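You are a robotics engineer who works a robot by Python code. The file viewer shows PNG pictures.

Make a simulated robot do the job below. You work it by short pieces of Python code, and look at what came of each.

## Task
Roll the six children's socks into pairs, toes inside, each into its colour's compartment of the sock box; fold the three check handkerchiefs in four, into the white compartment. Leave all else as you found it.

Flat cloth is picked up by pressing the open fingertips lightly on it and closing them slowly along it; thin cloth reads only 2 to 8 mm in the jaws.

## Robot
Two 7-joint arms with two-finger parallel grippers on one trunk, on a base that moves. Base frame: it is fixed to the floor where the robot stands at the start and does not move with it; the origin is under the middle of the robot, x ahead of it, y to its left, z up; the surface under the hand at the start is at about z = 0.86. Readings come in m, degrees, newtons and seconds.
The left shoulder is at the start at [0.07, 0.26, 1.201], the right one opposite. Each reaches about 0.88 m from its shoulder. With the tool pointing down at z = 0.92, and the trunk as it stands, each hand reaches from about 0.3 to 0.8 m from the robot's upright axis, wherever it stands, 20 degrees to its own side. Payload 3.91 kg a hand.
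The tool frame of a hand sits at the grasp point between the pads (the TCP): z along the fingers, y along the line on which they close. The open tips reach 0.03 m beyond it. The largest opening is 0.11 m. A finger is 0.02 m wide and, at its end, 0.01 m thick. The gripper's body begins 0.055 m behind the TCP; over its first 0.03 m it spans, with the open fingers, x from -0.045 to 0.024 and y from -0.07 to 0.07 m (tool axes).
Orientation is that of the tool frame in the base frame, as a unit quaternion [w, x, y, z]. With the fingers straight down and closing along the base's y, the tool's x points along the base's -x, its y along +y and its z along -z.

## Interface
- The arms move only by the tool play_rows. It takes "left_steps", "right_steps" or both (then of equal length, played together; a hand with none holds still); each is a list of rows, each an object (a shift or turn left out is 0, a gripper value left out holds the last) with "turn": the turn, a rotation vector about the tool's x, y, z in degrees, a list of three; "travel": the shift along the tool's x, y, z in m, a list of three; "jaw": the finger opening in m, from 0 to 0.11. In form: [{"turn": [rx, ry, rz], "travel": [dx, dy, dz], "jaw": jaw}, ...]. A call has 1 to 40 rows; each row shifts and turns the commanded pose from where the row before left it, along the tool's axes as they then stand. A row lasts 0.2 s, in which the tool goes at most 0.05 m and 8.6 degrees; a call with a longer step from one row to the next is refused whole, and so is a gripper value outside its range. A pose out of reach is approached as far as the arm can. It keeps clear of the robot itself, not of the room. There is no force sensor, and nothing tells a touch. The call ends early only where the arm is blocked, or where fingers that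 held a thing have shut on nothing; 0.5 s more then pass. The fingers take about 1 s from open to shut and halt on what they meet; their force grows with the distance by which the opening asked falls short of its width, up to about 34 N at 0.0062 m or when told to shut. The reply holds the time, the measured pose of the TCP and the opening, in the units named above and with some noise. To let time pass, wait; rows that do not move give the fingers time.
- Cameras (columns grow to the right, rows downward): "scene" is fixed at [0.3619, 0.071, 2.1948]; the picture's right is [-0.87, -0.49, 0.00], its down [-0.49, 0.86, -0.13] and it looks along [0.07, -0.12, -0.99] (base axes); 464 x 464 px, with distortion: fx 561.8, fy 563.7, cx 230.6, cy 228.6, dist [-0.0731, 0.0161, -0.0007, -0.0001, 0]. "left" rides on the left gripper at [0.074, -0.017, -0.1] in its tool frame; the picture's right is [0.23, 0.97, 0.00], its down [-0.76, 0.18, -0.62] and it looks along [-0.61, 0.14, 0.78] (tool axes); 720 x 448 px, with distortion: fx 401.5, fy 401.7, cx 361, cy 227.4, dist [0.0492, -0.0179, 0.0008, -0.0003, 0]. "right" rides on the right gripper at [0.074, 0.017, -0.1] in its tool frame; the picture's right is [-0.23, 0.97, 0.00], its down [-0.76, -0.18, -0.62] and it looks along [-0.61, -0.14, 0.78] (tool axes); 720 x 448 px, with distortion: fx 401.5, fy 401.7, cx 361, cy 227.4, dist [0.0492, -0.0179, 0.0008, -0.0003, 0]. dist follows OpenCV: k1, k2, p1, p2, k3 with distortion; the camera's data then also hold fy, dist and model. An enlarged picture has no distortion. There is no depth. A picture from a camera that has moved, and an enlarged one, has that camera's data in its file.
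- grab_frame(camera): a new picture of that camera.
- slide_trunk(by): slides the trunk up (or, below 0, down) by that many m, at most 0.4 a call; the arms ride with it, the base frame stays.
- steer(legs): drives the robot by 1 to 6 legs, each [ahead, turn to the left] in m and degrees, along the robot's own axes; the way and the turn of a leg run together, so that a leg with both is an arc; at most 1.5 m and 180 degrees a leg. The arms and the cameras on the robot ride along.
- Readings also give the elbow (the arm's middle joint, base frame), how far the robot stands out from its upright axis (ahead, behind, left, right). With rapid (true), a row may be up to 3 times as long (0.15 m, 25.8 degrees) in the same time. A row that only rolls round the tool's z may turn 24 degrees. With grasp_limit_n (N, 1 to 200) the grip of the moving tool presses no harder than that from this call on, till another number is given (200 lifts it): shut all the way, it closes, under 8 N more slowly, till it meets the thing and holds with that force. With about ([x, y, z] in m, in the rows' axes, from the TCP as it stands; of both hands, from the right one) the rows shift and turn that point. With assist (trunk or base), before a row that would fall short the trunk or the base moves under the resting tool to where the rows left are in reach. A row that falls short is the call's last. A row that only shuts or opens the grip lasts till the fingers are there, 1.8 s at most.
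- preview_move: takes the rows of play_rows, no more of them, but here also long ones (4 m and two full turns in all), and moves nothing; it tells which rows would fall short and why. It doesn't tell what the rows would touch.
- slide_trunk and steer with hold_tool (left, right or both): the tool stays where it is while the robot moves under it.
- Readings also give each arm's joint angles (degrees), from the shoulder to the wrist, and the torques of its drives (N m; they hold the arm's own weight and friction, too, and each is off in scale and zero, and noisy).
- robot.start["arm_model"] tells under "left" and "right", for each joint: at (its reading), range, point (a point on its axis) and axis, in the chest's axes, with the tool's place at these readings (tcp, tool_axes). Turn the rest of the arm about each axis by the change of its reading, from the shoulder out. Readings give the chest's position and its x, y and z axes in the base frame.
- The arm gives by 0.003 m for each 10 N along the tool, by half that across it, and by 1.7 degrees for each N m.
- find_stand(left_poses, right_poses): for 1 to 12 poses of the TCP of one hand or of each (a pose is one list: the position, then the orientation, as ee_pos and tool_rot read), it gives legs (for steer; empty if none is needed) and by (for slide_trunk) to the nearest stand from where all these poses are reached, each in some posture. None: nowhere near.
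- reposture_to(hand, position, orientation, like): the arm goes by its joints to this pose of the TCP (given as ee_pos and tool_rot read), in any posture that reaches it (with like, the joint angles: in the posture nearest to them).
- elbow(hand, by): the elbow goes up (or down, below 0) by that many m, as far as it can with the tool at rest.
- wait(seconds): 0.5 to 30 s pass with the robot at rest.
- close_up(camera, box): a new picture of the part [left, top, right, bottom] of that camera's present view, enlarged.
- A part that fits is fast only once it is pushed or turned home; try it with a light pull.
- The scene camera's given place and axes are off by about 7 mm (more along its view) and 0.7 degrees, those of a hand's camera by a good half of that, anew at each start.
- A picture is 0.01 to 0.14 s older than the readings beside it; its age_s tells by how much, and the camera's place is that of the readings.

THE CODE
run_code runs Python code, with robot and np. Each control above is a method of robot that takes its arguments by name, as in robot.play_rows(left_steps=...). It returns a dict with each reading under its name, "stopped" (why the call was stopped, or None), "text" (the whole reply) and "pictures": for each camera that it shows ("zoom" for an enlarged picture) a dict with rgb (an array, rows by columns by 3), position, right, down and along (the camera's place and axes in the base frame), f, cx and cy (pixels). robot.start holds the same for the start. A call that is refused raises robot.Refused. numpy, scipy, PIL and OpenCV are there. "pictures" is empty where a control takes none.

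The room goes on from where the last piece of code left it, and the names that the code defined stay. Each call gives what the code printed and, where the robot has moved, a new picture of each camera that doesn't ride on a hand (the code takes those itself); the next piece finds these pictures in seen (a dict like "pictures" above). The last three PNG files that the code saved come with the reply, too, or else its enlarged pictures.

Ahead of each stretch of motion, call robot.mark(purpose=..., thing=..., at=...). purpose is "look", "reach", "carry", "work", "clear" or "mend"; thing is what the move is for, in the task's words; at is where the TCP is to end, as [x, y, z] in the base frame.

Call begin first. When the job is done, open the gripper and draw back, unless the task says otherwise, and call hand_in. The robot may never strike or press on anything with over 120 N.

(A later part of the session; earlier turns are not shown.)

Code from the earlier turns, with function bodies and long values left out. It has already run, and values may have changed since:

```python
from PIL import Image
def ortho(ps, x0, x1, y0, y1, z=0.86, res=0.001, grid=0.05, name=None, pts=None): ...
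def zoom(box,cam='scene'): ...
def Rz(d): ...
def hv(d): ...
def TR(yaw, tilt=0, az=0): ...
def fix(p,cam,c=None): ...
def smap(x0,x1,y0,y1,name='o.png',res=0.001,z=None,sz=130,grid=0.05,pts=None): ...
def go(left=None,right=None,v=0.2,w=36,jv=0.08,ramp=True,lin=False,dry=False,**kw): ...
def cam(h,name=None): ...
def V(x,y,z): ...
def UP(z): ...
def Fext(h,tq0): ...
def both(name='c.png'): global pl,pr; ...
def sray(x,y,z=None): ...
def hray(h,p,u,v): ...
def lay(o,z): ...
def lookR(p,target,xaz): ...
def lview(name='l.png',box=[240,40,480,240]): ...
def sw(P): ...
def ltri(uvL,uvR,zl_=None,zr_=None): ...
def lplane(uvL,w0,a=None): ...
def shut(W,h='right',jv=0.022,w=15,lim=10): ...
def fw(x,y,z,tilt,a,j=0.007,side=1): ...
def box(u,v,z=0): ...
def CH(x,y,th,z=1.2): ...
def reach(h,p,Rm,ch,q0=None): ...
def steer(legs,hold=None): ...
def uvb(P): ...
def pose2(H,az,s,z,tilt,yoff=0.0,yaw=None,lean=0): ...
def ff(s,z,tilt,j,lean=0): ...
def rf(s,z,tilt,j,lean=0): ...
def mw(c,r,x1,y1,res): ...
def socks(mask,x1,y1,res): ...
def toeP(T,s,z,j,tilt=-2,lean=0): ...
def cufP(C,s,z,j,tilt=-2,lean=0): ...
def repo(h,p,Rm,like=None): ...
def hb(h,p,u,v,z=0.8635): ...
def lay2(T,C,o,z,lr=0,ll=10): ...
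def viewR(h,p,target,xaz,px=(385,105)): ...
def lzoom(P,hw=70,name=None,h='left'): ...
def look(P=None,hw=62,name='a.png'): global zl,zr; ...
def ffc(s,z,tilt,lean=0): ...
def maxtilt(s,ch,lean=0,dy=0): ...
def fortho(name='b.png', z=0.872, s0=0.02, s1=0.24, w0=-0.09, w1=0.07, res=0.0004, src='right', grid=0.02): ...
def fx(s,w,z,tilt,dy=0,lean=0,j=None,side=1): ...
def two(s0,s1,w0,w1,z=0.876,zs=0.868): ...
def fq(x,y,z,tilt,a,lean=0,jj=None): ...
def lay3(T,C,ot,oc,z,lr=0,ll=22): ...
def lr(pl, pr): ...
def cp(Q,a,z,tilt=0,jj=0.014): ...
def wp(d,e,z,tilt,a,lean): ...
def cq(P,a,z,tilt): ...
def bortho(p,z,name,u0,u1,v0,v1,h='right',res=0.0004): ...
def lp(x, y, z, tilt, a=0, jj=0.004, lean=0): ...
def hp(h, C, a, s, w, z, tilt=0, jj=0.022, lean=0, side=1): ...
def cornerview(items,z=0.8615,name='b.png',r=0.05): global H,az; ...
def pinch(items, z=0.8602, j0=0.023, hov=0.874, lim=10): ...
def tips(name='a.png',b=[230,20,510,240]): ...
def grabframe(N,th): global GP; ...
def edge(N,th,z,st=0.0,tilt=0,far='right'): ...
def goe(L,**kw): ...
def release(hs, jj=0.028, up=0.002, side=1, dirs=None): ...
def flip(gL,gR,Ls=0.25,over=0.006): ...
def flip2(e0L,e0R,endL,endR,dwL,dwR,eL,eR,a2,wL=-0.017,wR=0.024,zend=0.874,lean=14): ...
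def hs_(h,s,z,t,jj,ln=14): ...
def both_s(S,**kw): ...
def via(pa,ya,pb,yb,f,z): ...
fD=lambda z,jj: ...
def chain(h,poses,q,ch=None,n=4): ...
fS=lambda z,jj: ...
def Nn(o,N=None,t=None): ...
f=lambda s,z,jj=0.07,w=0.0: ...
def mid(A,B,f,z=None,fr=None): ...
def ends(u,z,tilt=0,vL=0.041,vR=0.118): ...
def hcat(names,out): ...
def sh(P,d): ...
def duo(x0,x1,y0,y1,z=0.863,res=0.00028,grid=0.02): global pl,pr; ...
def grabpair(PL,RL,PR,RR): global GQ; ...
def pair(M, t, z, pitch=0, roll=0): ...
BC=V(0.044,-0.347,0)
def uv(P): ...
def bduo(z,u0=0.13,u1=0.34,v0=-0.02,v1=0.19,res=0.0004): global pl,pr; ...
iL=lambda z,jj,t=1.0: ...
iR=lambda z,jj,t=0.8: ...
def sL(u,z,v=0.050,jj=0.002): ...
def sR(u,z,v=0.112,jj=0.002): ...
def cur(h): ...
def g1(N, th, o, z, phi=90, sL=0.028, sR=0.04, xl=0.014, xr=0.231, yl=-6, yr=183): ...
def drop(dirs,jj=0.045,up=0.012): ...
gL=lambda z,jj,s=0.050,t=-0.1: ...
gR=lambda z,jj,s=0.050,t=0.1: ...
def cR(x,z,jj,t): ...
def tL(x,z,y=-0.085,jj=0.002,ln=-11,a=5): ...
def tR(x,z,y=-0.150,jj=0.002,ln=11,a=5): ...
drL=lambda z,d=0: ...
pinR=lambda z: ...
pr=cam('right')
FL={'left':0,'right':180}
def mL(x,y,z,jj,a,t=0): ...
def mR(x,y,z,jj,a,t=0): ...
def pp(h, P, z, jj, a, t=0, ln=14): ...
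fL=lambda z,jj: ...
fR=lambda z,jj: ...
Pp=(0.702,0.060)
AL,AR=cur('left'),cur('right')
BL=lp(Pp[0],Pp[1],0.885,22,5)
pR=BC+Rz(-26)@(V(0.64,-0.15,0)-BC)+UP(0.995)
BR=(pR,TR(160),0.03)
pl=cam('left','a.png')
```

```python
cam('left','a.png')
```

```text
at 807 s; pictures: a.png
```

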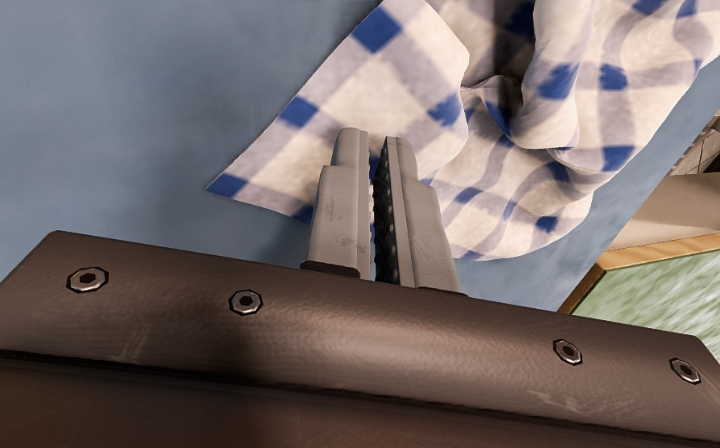

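```python
robot.mark(purpose='work',thing='blue check handkerchief: draw it to the folding place',at=[0.425,-0.10,0.89])
go(left=[lp(*Pp,0.8606,22,5)],v=0.06)
E=(0.425,-0.10)
go(left=[lp(0.56,-0.022,0.8606,16,5),lp(*E,0.8606,11,5)],v=0.09)
smap(0.25,0.85,-0.4,0.25,'m.png',res=0.0007)
cam('left','a.png')
```

```text
left t=808.6 [0.7    0.0613 0.8939] err mm [-0.   1.5  1.7] deg [-0.2 -0.   0.2] jaw 0.005 q [98, 36, -123, 76, -48, -2, 44] [21.06, -2.03, 5.49, -0.84, 0.47, -0.57, 0.01]
  left t=812.9 [ 0.4291 -0.0985  0.8931] err mm [0.  1.1 1.1] deg [-0.  -0.1 -0.2] jaw 0.0048 q [102, 30, -122, 137, -67, -21, 104] [16.18, -1.27, 4.34, 1.37, 0.19, -0.13, -0.1]
at 813 s; pictures: scene, m.png, a.png
```

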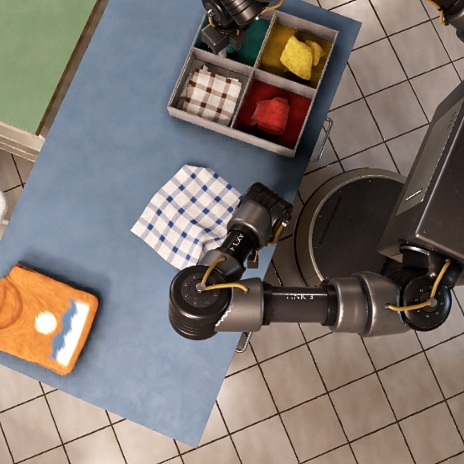

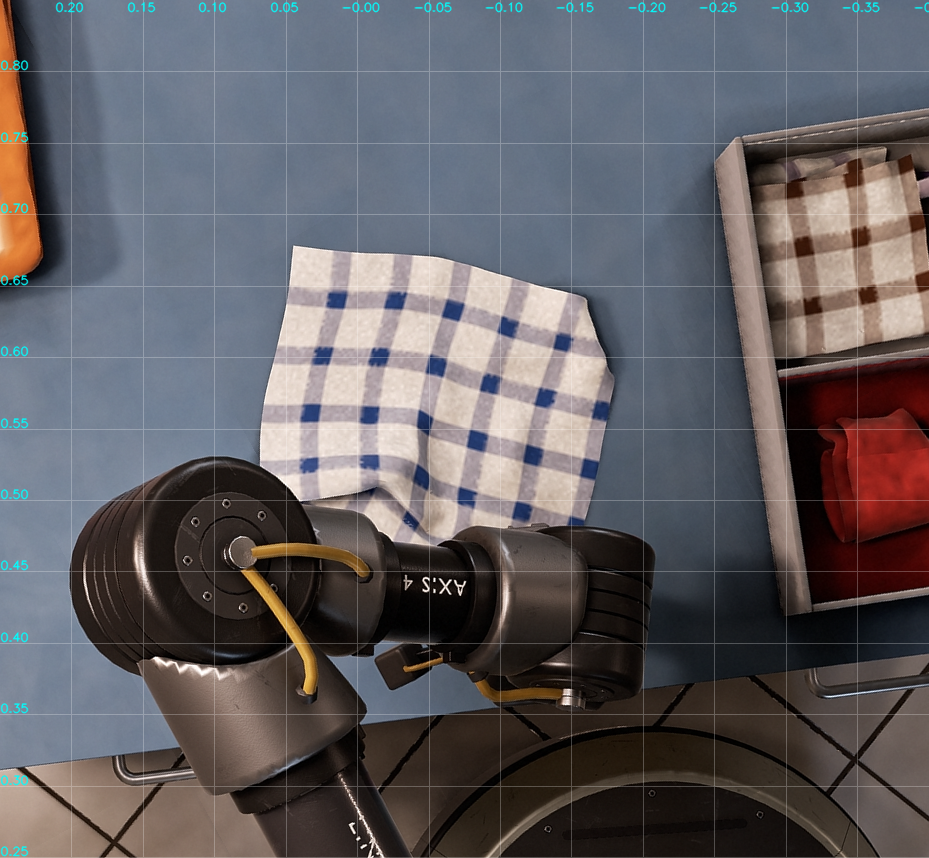

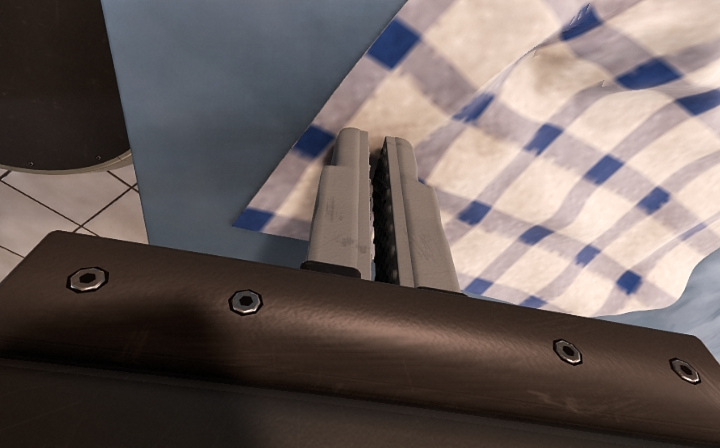

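```python
pl=cam('left')
ortho([fix(pl,'left')],0.34,0.70,-0.22,0.10,z=0.862,res=0.0004,grid=0.02,name='b.png')
smap(0.53,0.70,-0.25,-0.08,'m.png',res=0.00022,grid=0.02)
```

```text
at 813 s; pictures: b.png, m.png
```

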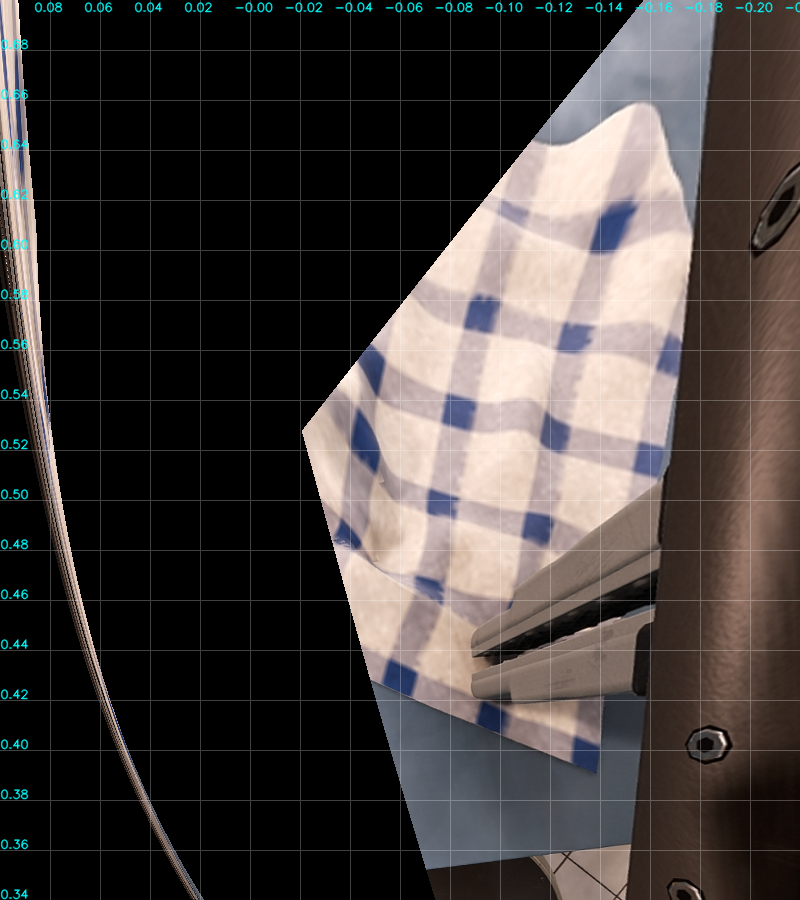

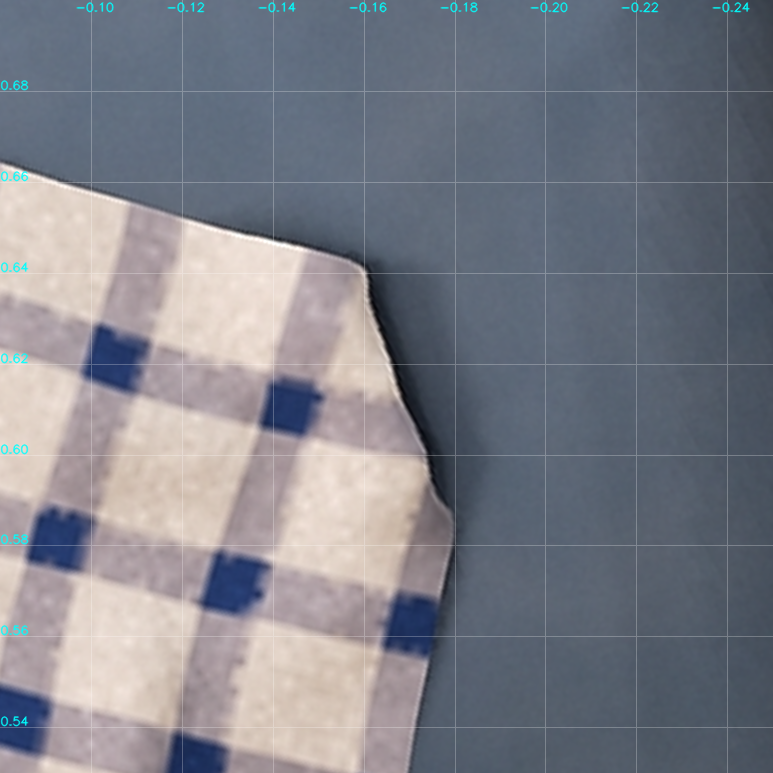

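```python
C1=(0.391,-0.139)
HL=hp('left',C1,76,0.041,0.015,0.885,0,0.033)
A=cur('left')
M1=mid(A,HL,0.25,z=A[0][2]+0.022,fr=0.12);M2=mid(A,HL,1.0,z=0.93,fr=0.55)
go(left=[M1,M2],dry=True)
go(left=[M1,HL],dry=True);print(HL)
```

```text
7 every row is in reach
11 every row is in reach
(array([ 0.41148152, -0.11885658,  0.915     ]), array([[-0.97029573,  0.2419219 ,  0.        ],
       [ 0.2419219 ,  0.97029573,  0.        ],
       [ 0.        ,  0.        , -1.        ]]), 0.033)
at 813 s; pictures: scene
```

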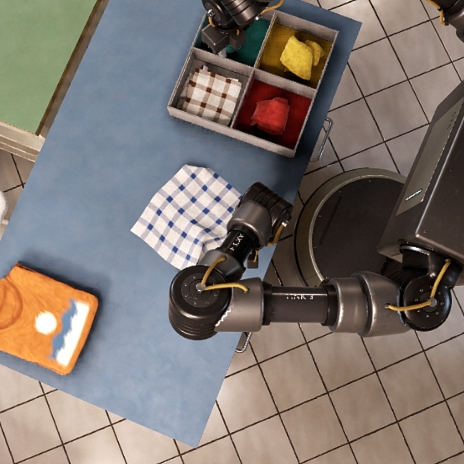

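```python
robot.mark(purpose='reach',thing='blue check handkerchief: its two right corners',at=[0.411,-0.119,0.93])
go(left=[M1,M2],v=0.12)
steer([[0,26.0]],hold='left')
both('c.png')
ortho([fix(pr,'right')],0.52,0.70,-0.24,-0.04,z=0.862,res=0.00028,grid=0.02,name='b.png')
```

```text
left t=815.1 [ 0.4113 -0.1181  0.9303] err mm [-0.2  0.8  0.3] deg [-0.2  0.   0. ] jaw 0.0339 q [109, 25, -120, 139, -66, -8, 149] [18.09, -2.04, 5.09, 0.57, -0.06, -0.41, -0.1]
steer None [0.0446, -0.3484, 30.7] [0.0447, -0.347, 1.2025]
  left t=819.6 [ 0.4081 -0.1124  0.9297] err mm [-3.4  6.5 -0.3] deg [ 0.1 -0.   1.2] jaw 0.0339 q [106, 0, -113, 112, -64, 2, 125] 
  right t=819.6 [ 0.6369 -0.141   0.9949] err mm [-2.910e+01  2.902e+02 -1.000e-01] deg [-0.1  0.  26.7] jaw 0.0294 q [113, 5, -129, 75, -60, 32, 4]
at 820 s; pictures: scene, c.png, b.png
```

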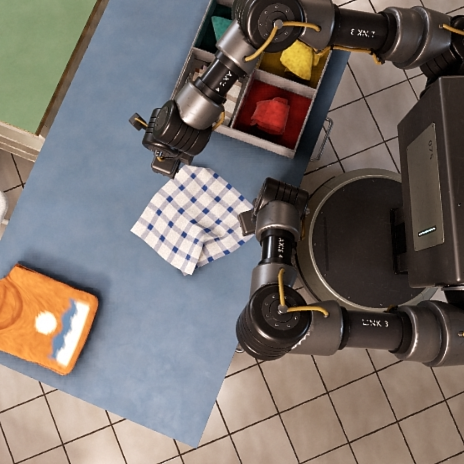

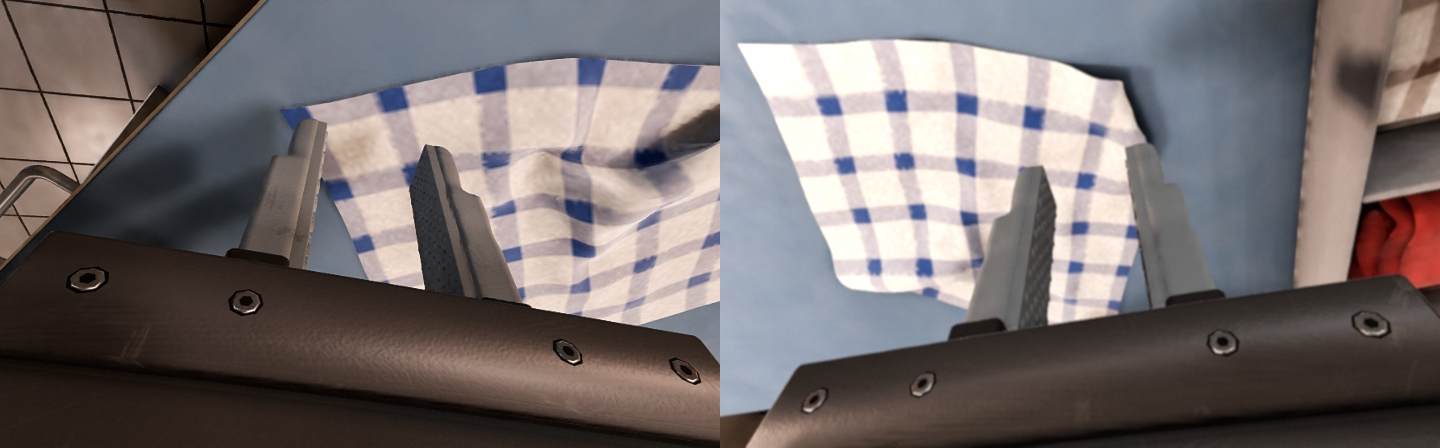

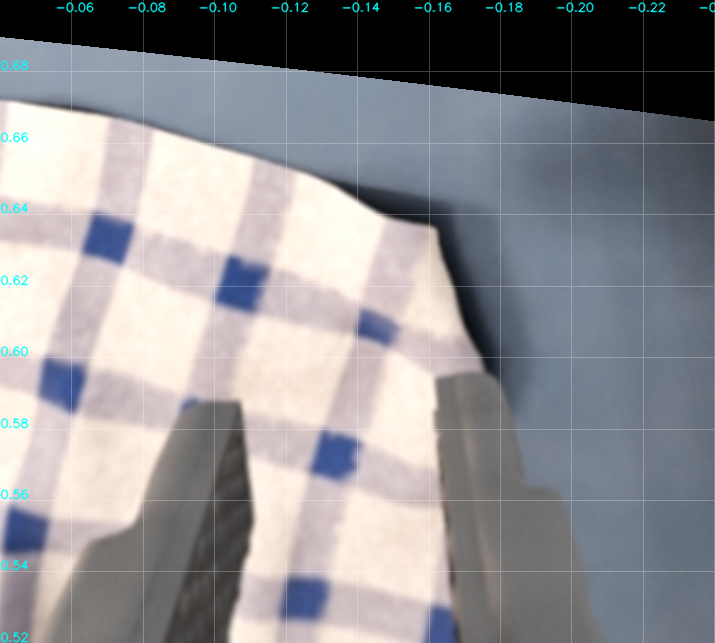

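```python
robot.mark(purpose='work',thing='blue check handkerchief: smooth out its tucked corner',at=[0.588,-0.035,0.89])
def rv(x,y,z,yw=183,jj=0.033): return (V(x,y,z+0.03),TR(yw),jj)
HL=hp('left',C1,80,0.041,0.015,0.89,0,0.033)
go(left=[mid(cur('left'),HL,0.7),HL],right=[rv(0.603,-0.09,0.885),rv(0.603,-0.088,0.8602)],v=0.14)
go(right=[rv(0.586,-0.035,0.8602)],v=0.07)
both('c.png')
smap(0.33,0.75,-0.28,0.16,'m.png',res=0.0005)
```

```text
left t=821.5 [ 0.4093 -0.1178  0.9203] err mm [-0.7 -0.3  0.3] deg [-0.1 -0.2 -0.1] jaw 0.0339 q [102, 0, -109, 107, -68, 6, 155] [20.17, 0.81, 6.93, -0.44, -0.06, -0.31, 0.02]
  right t=821.5 [ 0.6032 -0.088   0.8913] err mm [ 0.2 -0.   1.1] deg [-0.1 -0.1  0.1] jaw 0.0333 q [100, -4, -127, 64, -59, 25, 9] [23.18, 1.94, 5.45, -3.65, 0.18, 0.17, 0.09]
  right t=822.9 [ 0.5853 -0.0343  0.8913] err mm [-0.7  0.7  1.1] deg [-0.1 -0.   0.1] jaw 0.0333 q [96, -14, -128, 46, -63, 31, 3] [22.06, 2.13, 3.93, -3.66, 0.35, 0.19, 0.2]
at 823 s; pictures: scene, c.png, m.png
```

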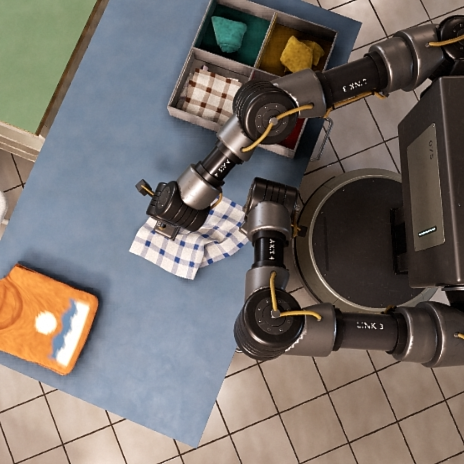

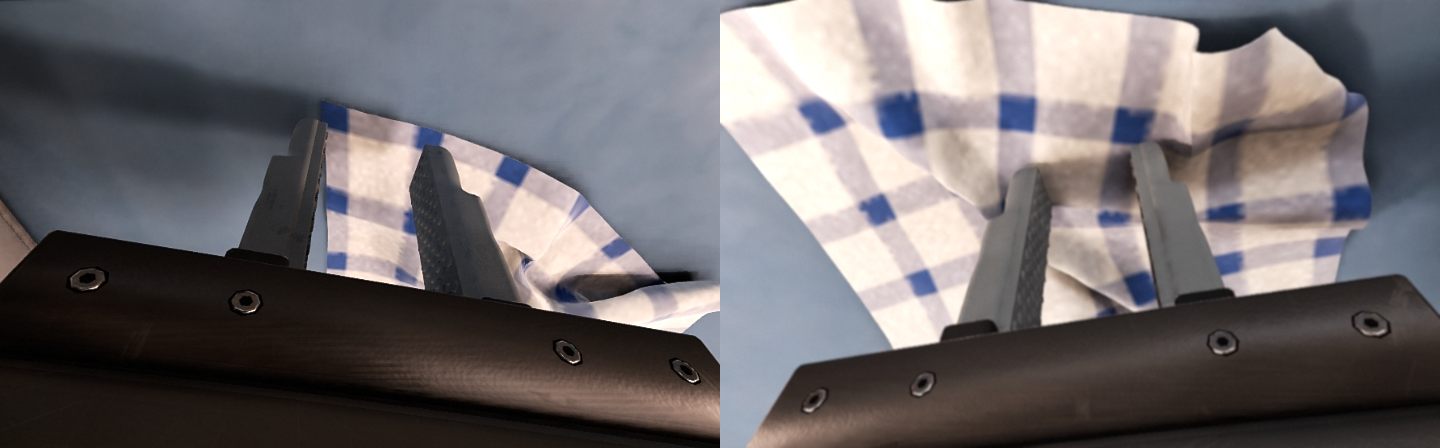

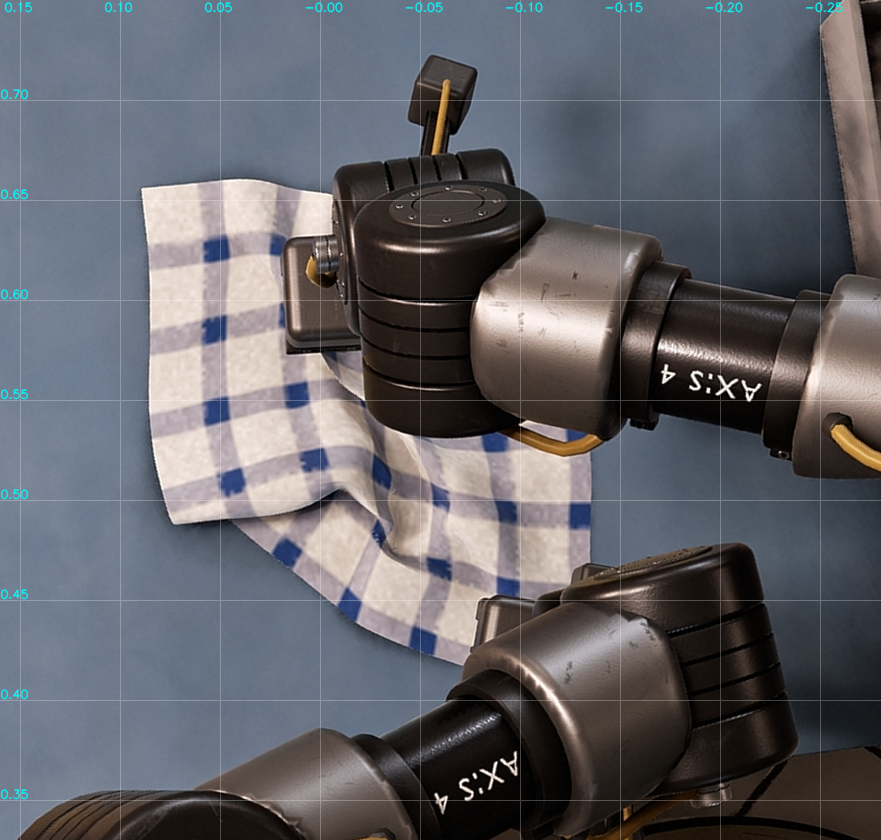

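```python
z=zoom([420,0,700,174],'right');Image.fromarray(z['rgb']).save('a.png')
ortho([fix(pr,'right')],0.52,0.68,-0.18,0.02,z=0.862,res=0.00028,grid=0.02,name='b.png')
```

```text
at 823 s; pictures: a.png, b.png
```

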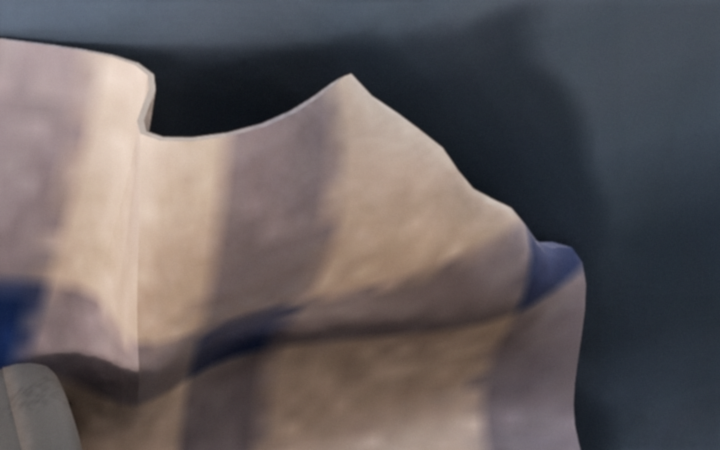

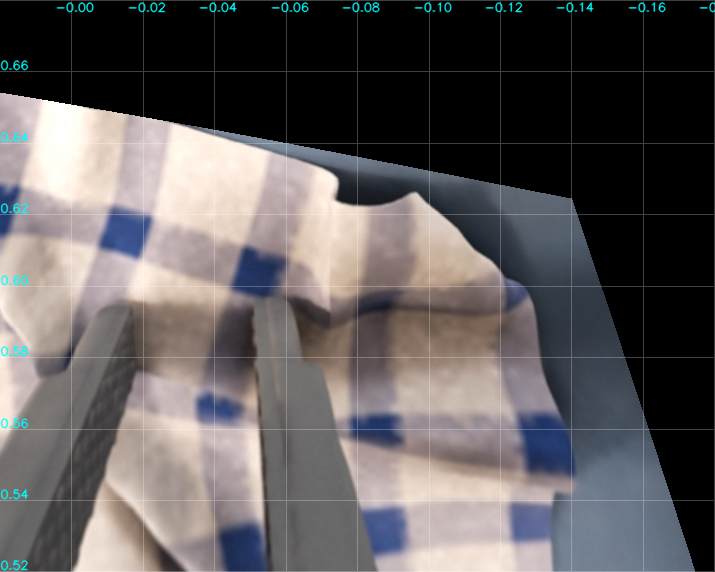

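```python
go(right=[rv(0.567,-0.005,0.8602)],v=0.07)
both('c.png')
z=zoom([420,0,700,174],'right');Image.fromarray(z['rgb']).save('a.png')
```

```text
PREVIEW 4 right hand would fall short: row 3, 4 (row 3: the arm would meet the other arm; short by 0.007 m and 0.0 degrees; another posture of the arm reaches the last pose; with assist the robot looks for a place from which the rows are in reach)
Traceback (most recent call last):
  File "code339", line 1, in <module>
    go(right=[rv(0.567,-0.005,0.8602)],v=0.07)
    ~~^^^^^^^^^^^^^^^^^^^^^^^^^^^^^^^^^^^^^^^^
  File "code8", line 71, in go
    return play(PS,**kw)
  File "code8", line 57, in play
    if 'fall short' in t: print('PREVIEW',n,t);raise RuntimeError('short')
                                               ^^^^^^^^^^^^^^^^^^^^^^^^^^^
RuntimeError: short
at 823 s; pictures: scene
```

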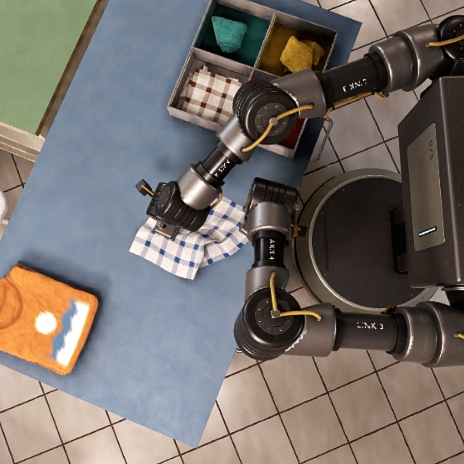

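```python
for e in [(0.578,-0.002),(0.582,0.0),(0.586,0.002)]:
    go(right=[rv(*e,0.8602)],v=0.07,dry=True)
print(cur('right'))
```

```text
4 right hand would fall short: row 3, 4 (row 3: the arm would meet the other arm; short by 0.01 m and 0.0 degrees; another posture of the arm reaches the last pose; with assist the robot looks for a place from which the rows are in reach)
4 right hand would fall short: row 3, 4 (row 3: the arm would meet the other arm; short by 0.012 m and 0.0 degrees; another posture of the arm reaches the last pose; with assist the robot looks for a place from which the rows are in reach)
4 right hand would fall short: row 3, 4 (row 3: the arm would meet the other arm; short by 0.012 m and 0.0 degrees; another posture of the arm reaches the last pose; with assist the robot looks for a place from which the rows are in reach)
[array([ 0.586 , -0.035 ,  0.8902]), array([[ 0.99862953,  0.05233596,  0.        ],
       [ 0.05233596, -0.99862953,  0.        ],
       [ 0.        ,  0.        , -1.        ]]), 0.033]
at 823 s; pictures: scene
```

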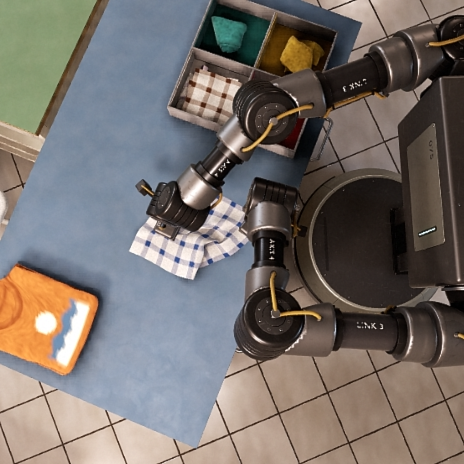

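```python
P2=(*pose2(V(0.574,-0.025,0),93,0,0.8604,-9,-0.0245,183),0.033)
go(right=[P2],v=0.07,w=18)
both('c.png')
z=zoom([420,0,700,174],'right');Image.fromarray(z['rgb']).save('a.png')
```

```text
right t=824.1 [ 0.5721 -0.0057  0.8949] err mm [-0.9 -0.2  1. ] deg [-0.3 -0.   0.1] jaw 0.0333 q [96, -10, -120, 53, -58, 22, 7] [23.0, 1.82, 5.84, -3.98, 0.6, 0.04, 0.19]
at 824 s; pictures: scene, c.png, a.png
```

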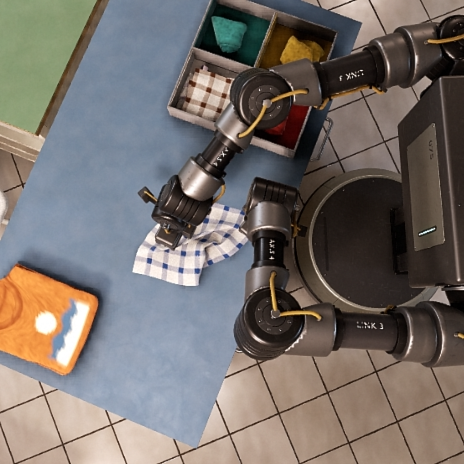

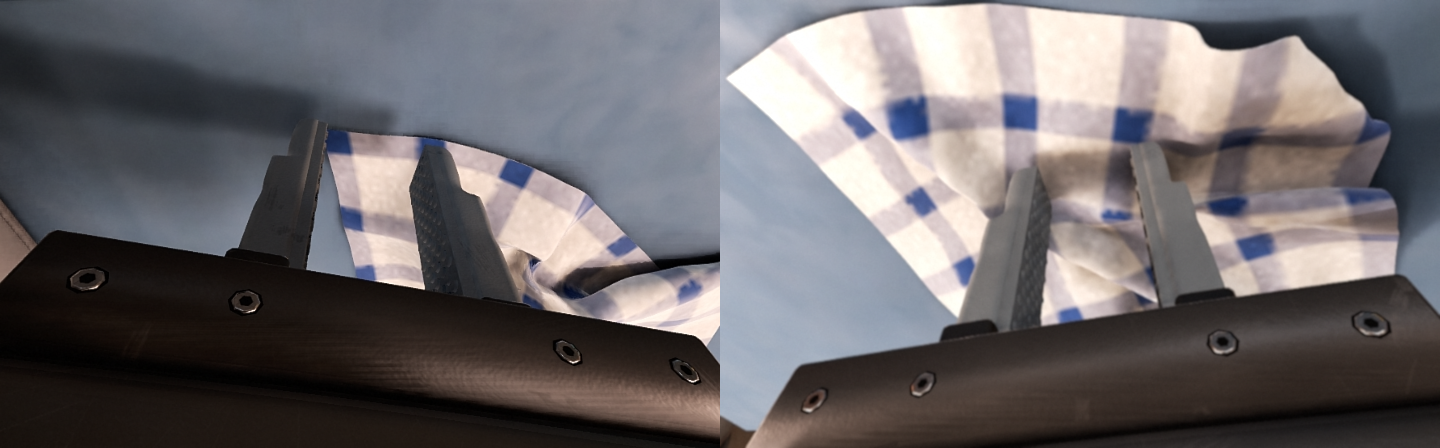

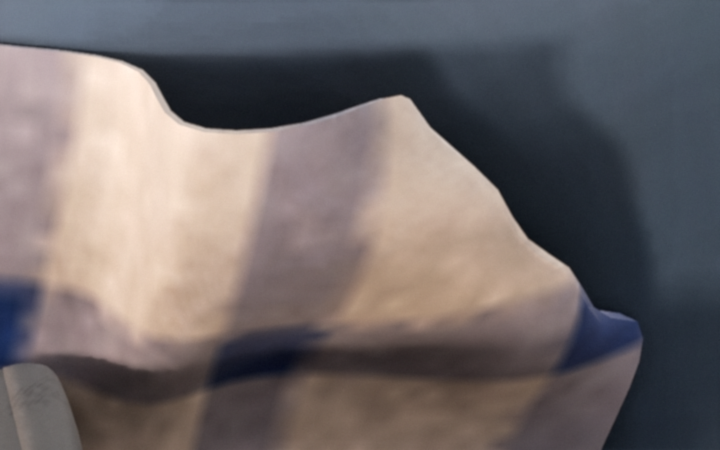

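```python
robot.mark(purpose='reach',thing='blue check handkerchief: far right corner',at=[0.61,-0.085,0.935])
A=cur('right');Bq=rv(0.61,-0.085,0.905,180)
go(right=[mid(A,Bq,0.15,z=A[0][2]+0.03),Bq],v=0.14)
both('c.png')
z=zoom([250,20,550,207],'right');Image.fromarray(z['rgb']).save('a.png')
ortho([fix(pr,'right')],0.50,0.68,-0.18,0.04,z=0.862,res=0.00028,grid=0.02,name='b.png')
```

```text
right t=825.5 [ 0.6102 -0.0854  0.9351] err mm [ 0.2 -0.4  0.1] deg [ 0.3 -0.   0.2] jaw 0.0333 q [102, -2, -121, 62, -67, 25, 6] [23.55, 1.21, 5.21, -4.51, -0.09, 0.22, 0.14]
at 826 s; pictures: scene, c.png, a.png, b.png
```

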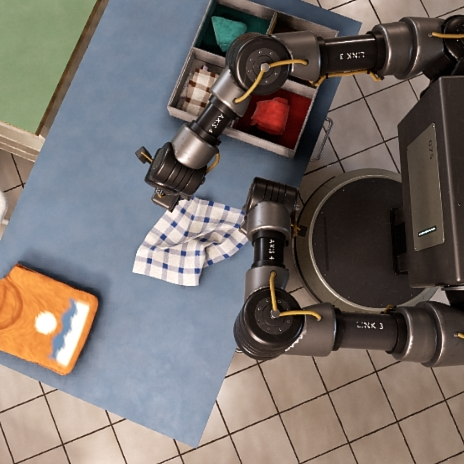

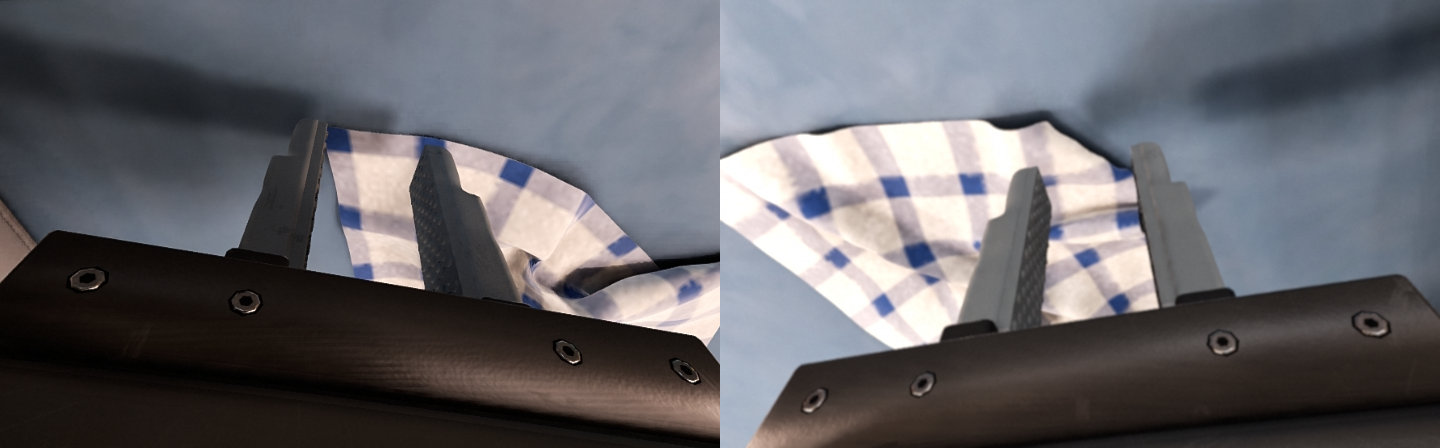

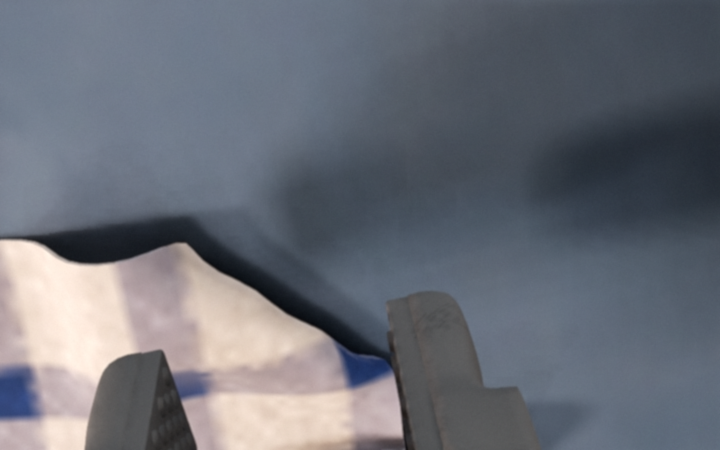

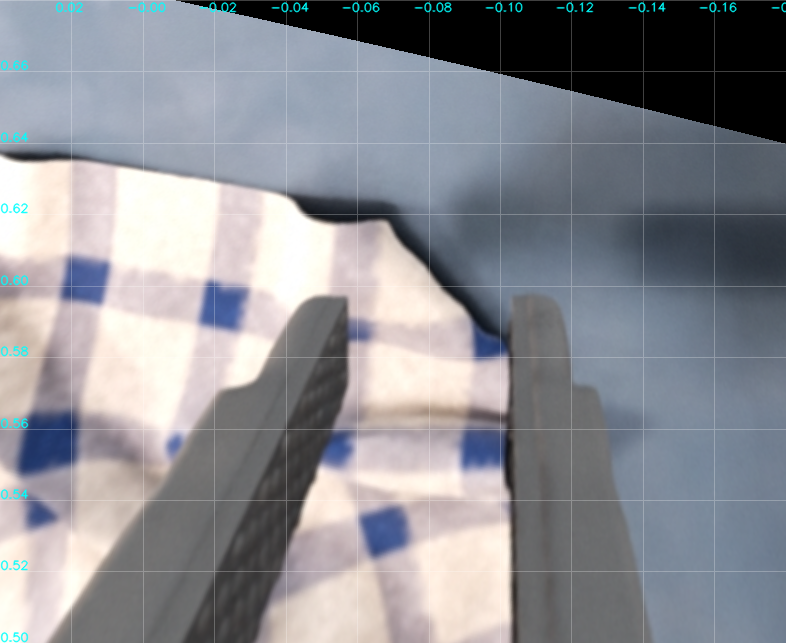

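```python
robot.mark(purpose='work',thing='blue check handkerchief: shake out its tucked corner',at=[0.625,-0.095,0.955])
Q=(0.612,-0.026)
A=cur('right');Pq=rv(*Q,0.8587,171)
go(right=[mid(A,Pq,0.9,z=0.915),Pq],v=0.12)
go(right=[(Pq[0],Pq[1],0.012)],jv=0.03,ramp=False)
cam('right','a.png')
```

```text
right t=827.0 [ 0.6118 -0.0258  0.8914] err mm [-0.2  0.2  2.7] deg [ 0.1 -0.4  0.3] jaw 0.0333 q [92, -20, -138, 28, -64, 42, 7] [19.8, 1.68, 3.22, -3.99, 0.07, 0.27, 0.21]
  right t=829.0 [ 0.6118 -0.0253  0.8914] err mm [-0.2  0.7  2.7] deg [-0.  -0.3  0.2] jaw 0.0106 q [92, -20, -138, 28, -64, 43, 7] [21.0, 0.63, 1.77, -5.49, 0.61, 0.11, 0.27]
at 829 s; pictures: scene, a.png
```

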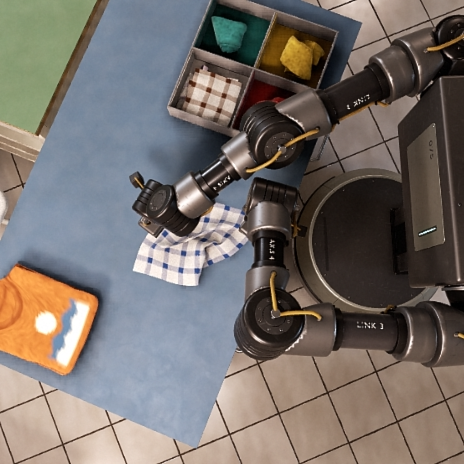

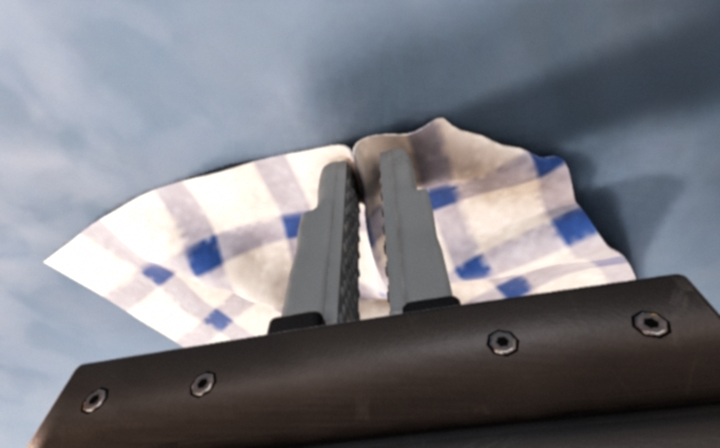

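```python
go(right=[(Pq[0],Pq[1],0.0)],jv=0.04,ramp=False)
go(right=[rv(0.614,-0.04,0.888,173,0.0),rv(0.622,-0.10,0.925,177,0.0)],v=0.12)
cam('right','a.png')
smap(0.33,0.75,-0.28,0.16,'m.png',res=0.0005)
```

```text
right t=830.1 [ 0.6118 -0.0251  0.8914] err mm [-0.2  0.9  2.7] deg [ 0.1 -0.2  0.1] jaw 0.002 q [92, -20, -138, 28, -64, 42, 7] [21.26, 1.68, 1.71, -4.44, -0.18, 0.06, 0.06]
  right t=831.8 [ 0.6221 -0.1004  0.9551] err mm [ 0.1 -0.4  0.1] deg [-0.1  0.1 -0.2] jaw 0.002 q [103, 0, -119, 63, -70, 25, 7] [24.36, 2.09, 5.19, -4.25, 0.07, 0.3, 0.06]
at 833 s; pictures: scene, a.png, m.png
```

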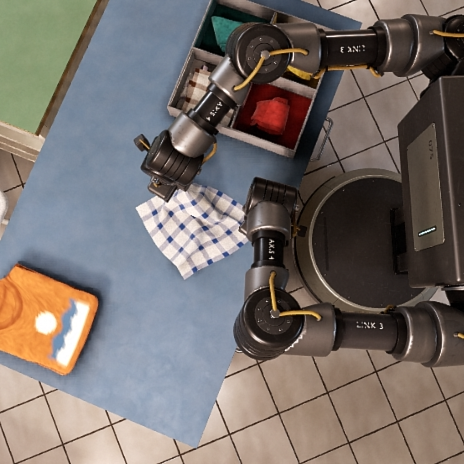

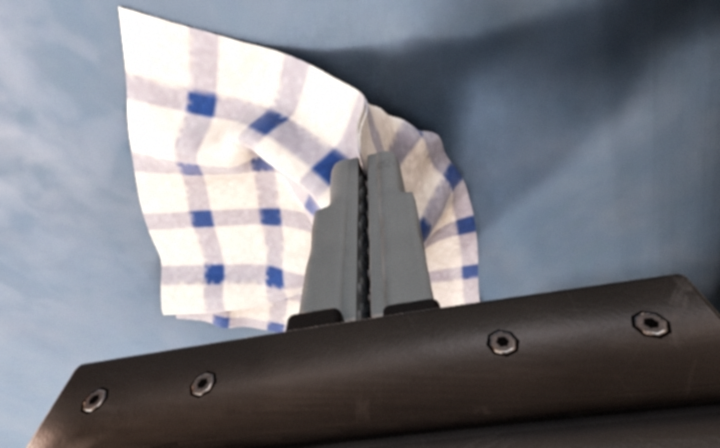

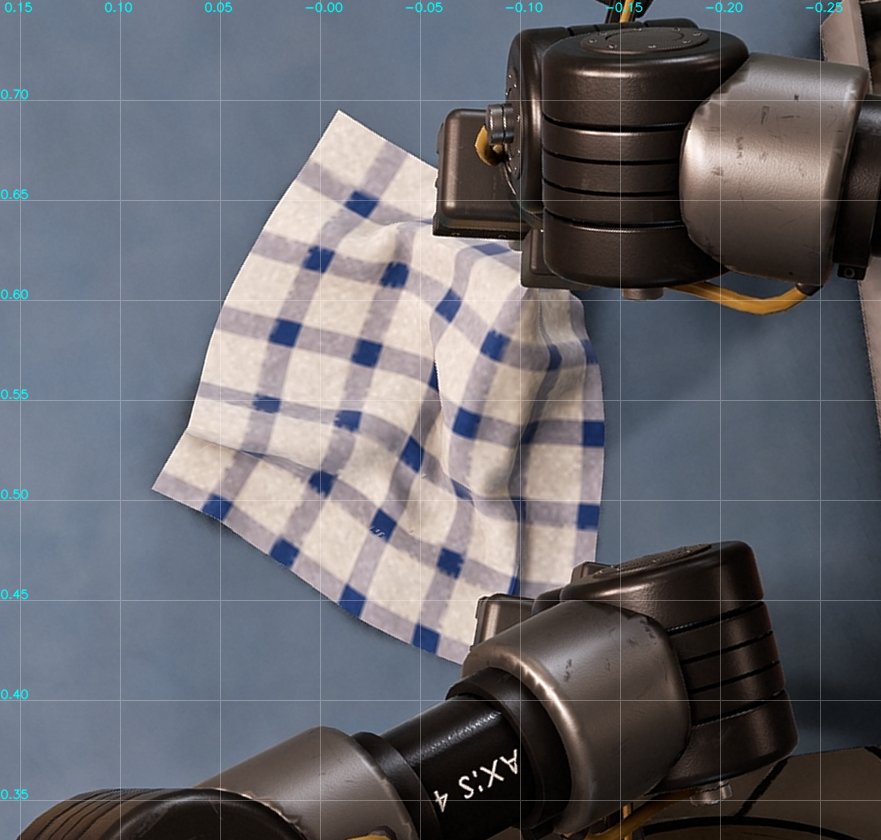

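```python
z=zoom([330,80,510,192],'right');Image.fromarray(z['rgb']).save('a.png')
cam('left','b.png')
```

```text
at 833 s; pictures: a.png, b.png
```

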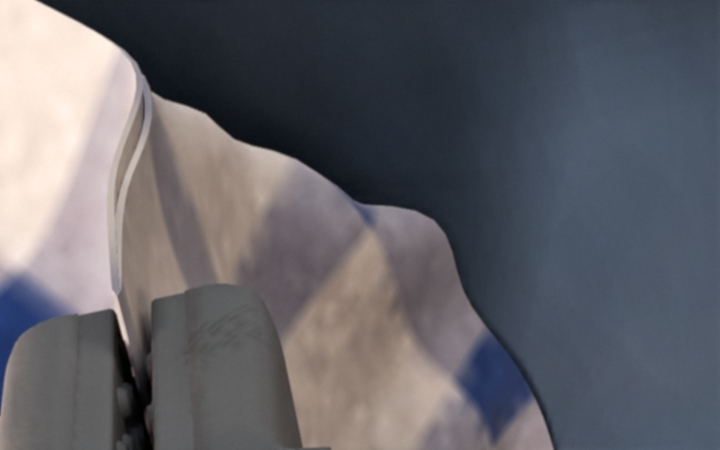

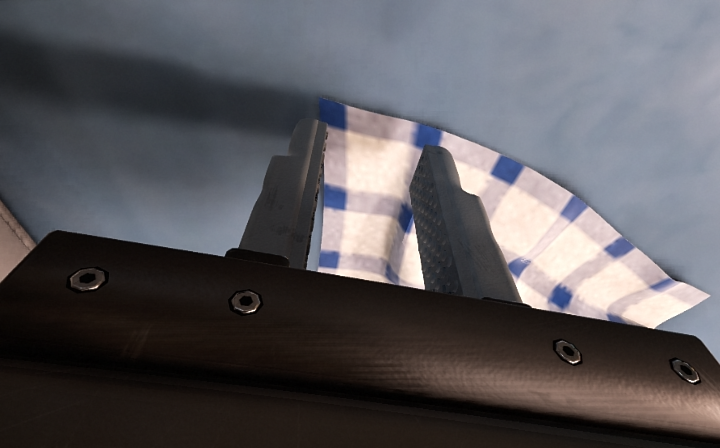

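```python
robot.mark(purpose='reach',thing='blue check handkerchief: its two near corners',at=[0.42,-0.125,0.92])
CL=(0.505,0.083);CR=(0.400,-0.135)
HL=hp('left',CL,-34,0.041,0.015,0.888,0,0.033)
HR=hp('right',CR,-14,0.041,-0.015,0.888,0,0.033)
A=cur('left')
L1=mid(A,HL,0.4,z=0.935)
R1=rv(0.618,-0.062,0.882,177,0.0)
print(HL[0],HR[0])
R2=rv(0.618,-0.066,0.89,177,0.033)
R3=mid(R2,HR,0.12,z=0.95);R4=mid(R2,HR,0.6,z=0.955)
go(left=[L1,mid(A,HL,0.55,z=0.935),mid(A,HL,0.75,z=0.935),mid(A,HL,0.97,z=0.925),HL],right=[R1,R2,R3,R4,HR],dry=True)
```

```text
[0.51692353 0.05686421 0.918     ] [ 0.42740107 -0.12637265  0.918     ]
26 every row is in reach
at 833 s; pictures: scene
```

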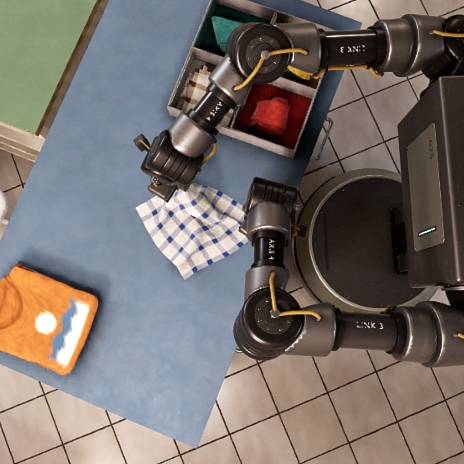

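```python
go(left=[L1,mid(A,HL,0.55,z=0.935)],right=[R1,R2],v=0.14,jv=0.06)
go(left=[mid(A,HL,0.72,z=0.935),mid(A,HL,0.97,z=0.925),HL],right=[R3,R4,HR],v=0.2,w=40)
cornerview([('left',CL,-28),('right',CR,-18)])
smap(0.33,0.75,-0.28,0.16,'m.png',res=0.0005)
```

```text
left t=835.6 [ 0.4692 -0.0215  0.935 ] err mm [0.4 0.1 0. ] deg [-0.1 -0.1 -0.1] jaw 0.0339 q [109, 4, -122, 92, -58, 17, 75] [21.77, 0.11, 5.47, -1.76, 0.08, -0.34, -0.06]
  right t=835.6 [ 0.6176 -0.0659  0.9194] err mm [-0.4  0.1 -0.6] deg [ 0.1 -0.1  0.3] jaw 0.0328 q [98, -7, -123, 50, -68, 28, 4] [23.6, 2.27, 4.75, -4.83, 0.21, 0.24, 0.12]
  left t=839.0 [0.5167 0.0567 0.9177] err mm [-0.2 -0.2 -0.3] deg [-0.1 -0.1 -0.1] jaw 0.0339 q [104, 4, -127, 72, -59, 24, 6] [24.61, 0.65, 5.14, -2.16, 0.02, -0.42, 0.05]
  right t=839.0 [ 0.4265 -0.127   0.9178] err mm [-0.9 -0.6 -0.2] deg [ 0.1 -0.3  0. ] jaw 0.0328 q [101, -1, -110, 103, -68, 6, 148] [19.0, 2.04, 7.98, -2.13, 0.18, 0.15, 0.15]
at 839 s; pictures: scene, b.png, m.png
```

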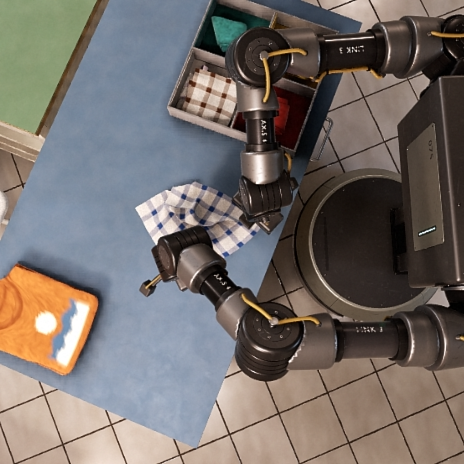

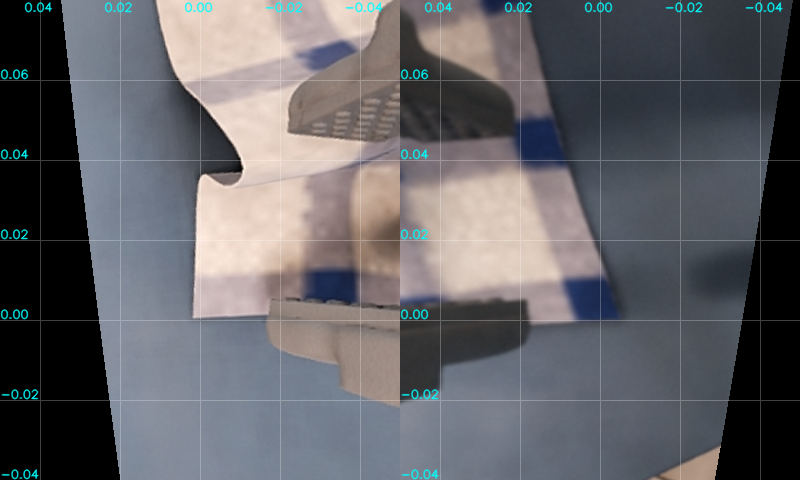

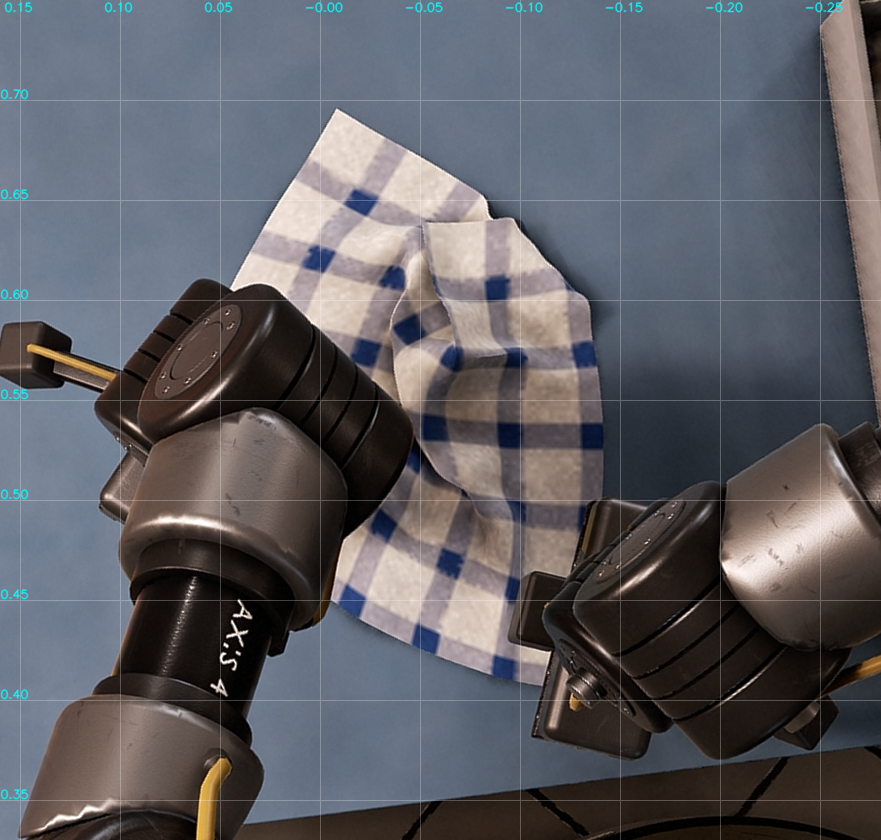

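```python
def at(C,a,s,w): return V(C[0],C[1],0)+s*hv(a)+w*hv(a-90)
cl=at(CL,-28,0.0162,0.015);cr=at(CR,-18,0.0245,-0.018)
PLp=(cl+UP(0.8585+0.03),TR(-123),0.0225);PRp=(cr+UP(0.8587+0.03),TR(78),0.033)
go(left=[sh(PLp,UP(0.016)-0.005*hv(-28)),PLp],right=[sh(PRp,UP(0.014)),PRp],v=0.05)
tips('b.png')
go(left=[(PLp[0],PLp[1],0.012)],right=[(PRp[0],PRp[1],0.014)],jv=0.028,ramp=False)
tips('a.png')
```

```text
left t=840.4 [0.5114 0.0621 0.8918] err mm [-0.9 -0.1  3.3] deg [ 0.  -0.3 -0.2] jaw 0.0227 q [101, 4, -127, 71, -58, 21, 6] [20.36, -1.72, 4.39, -1.71, 0.5, -0.54, 0.03]
  right t=840.4 [ 0.4278 -0.1253  0.8913] err mm [-1.1  0.2  2.6] deg [ 0.2 -0.3 -0.1] jaw 0.0328 q [98, -1, -112, 101, -67, 4, 144] [17.27, 0.97, 6.36, -0.93, 0.42, 0.35, 0.19]
  left t=842.4 [0.5127 0.061  0.8918] err mm [ 0.4 -1.2  3.3] deg [-0.2 -0.4 -0.2] jaw 0.0098 q [101, 4, -127, 71, -58, 21, 6] [19.87, -0.29, 3.28, -1.33, -0.29, -0.26, -0.01]
  right t=842.4 [ 0.4276 -0.1255  0.8913] err mm [-1.3 -0.   2.6] deg [ 0.3 -0.2 -0.1] jaw 0.0123 q [98, -1, -111, 101, -67, 4, 144] [15.99, 1.72, 5.05, -1.44, 0.19, 0.3, 0.16]
at 842 s; pictures: scene, b.png, a.png
```

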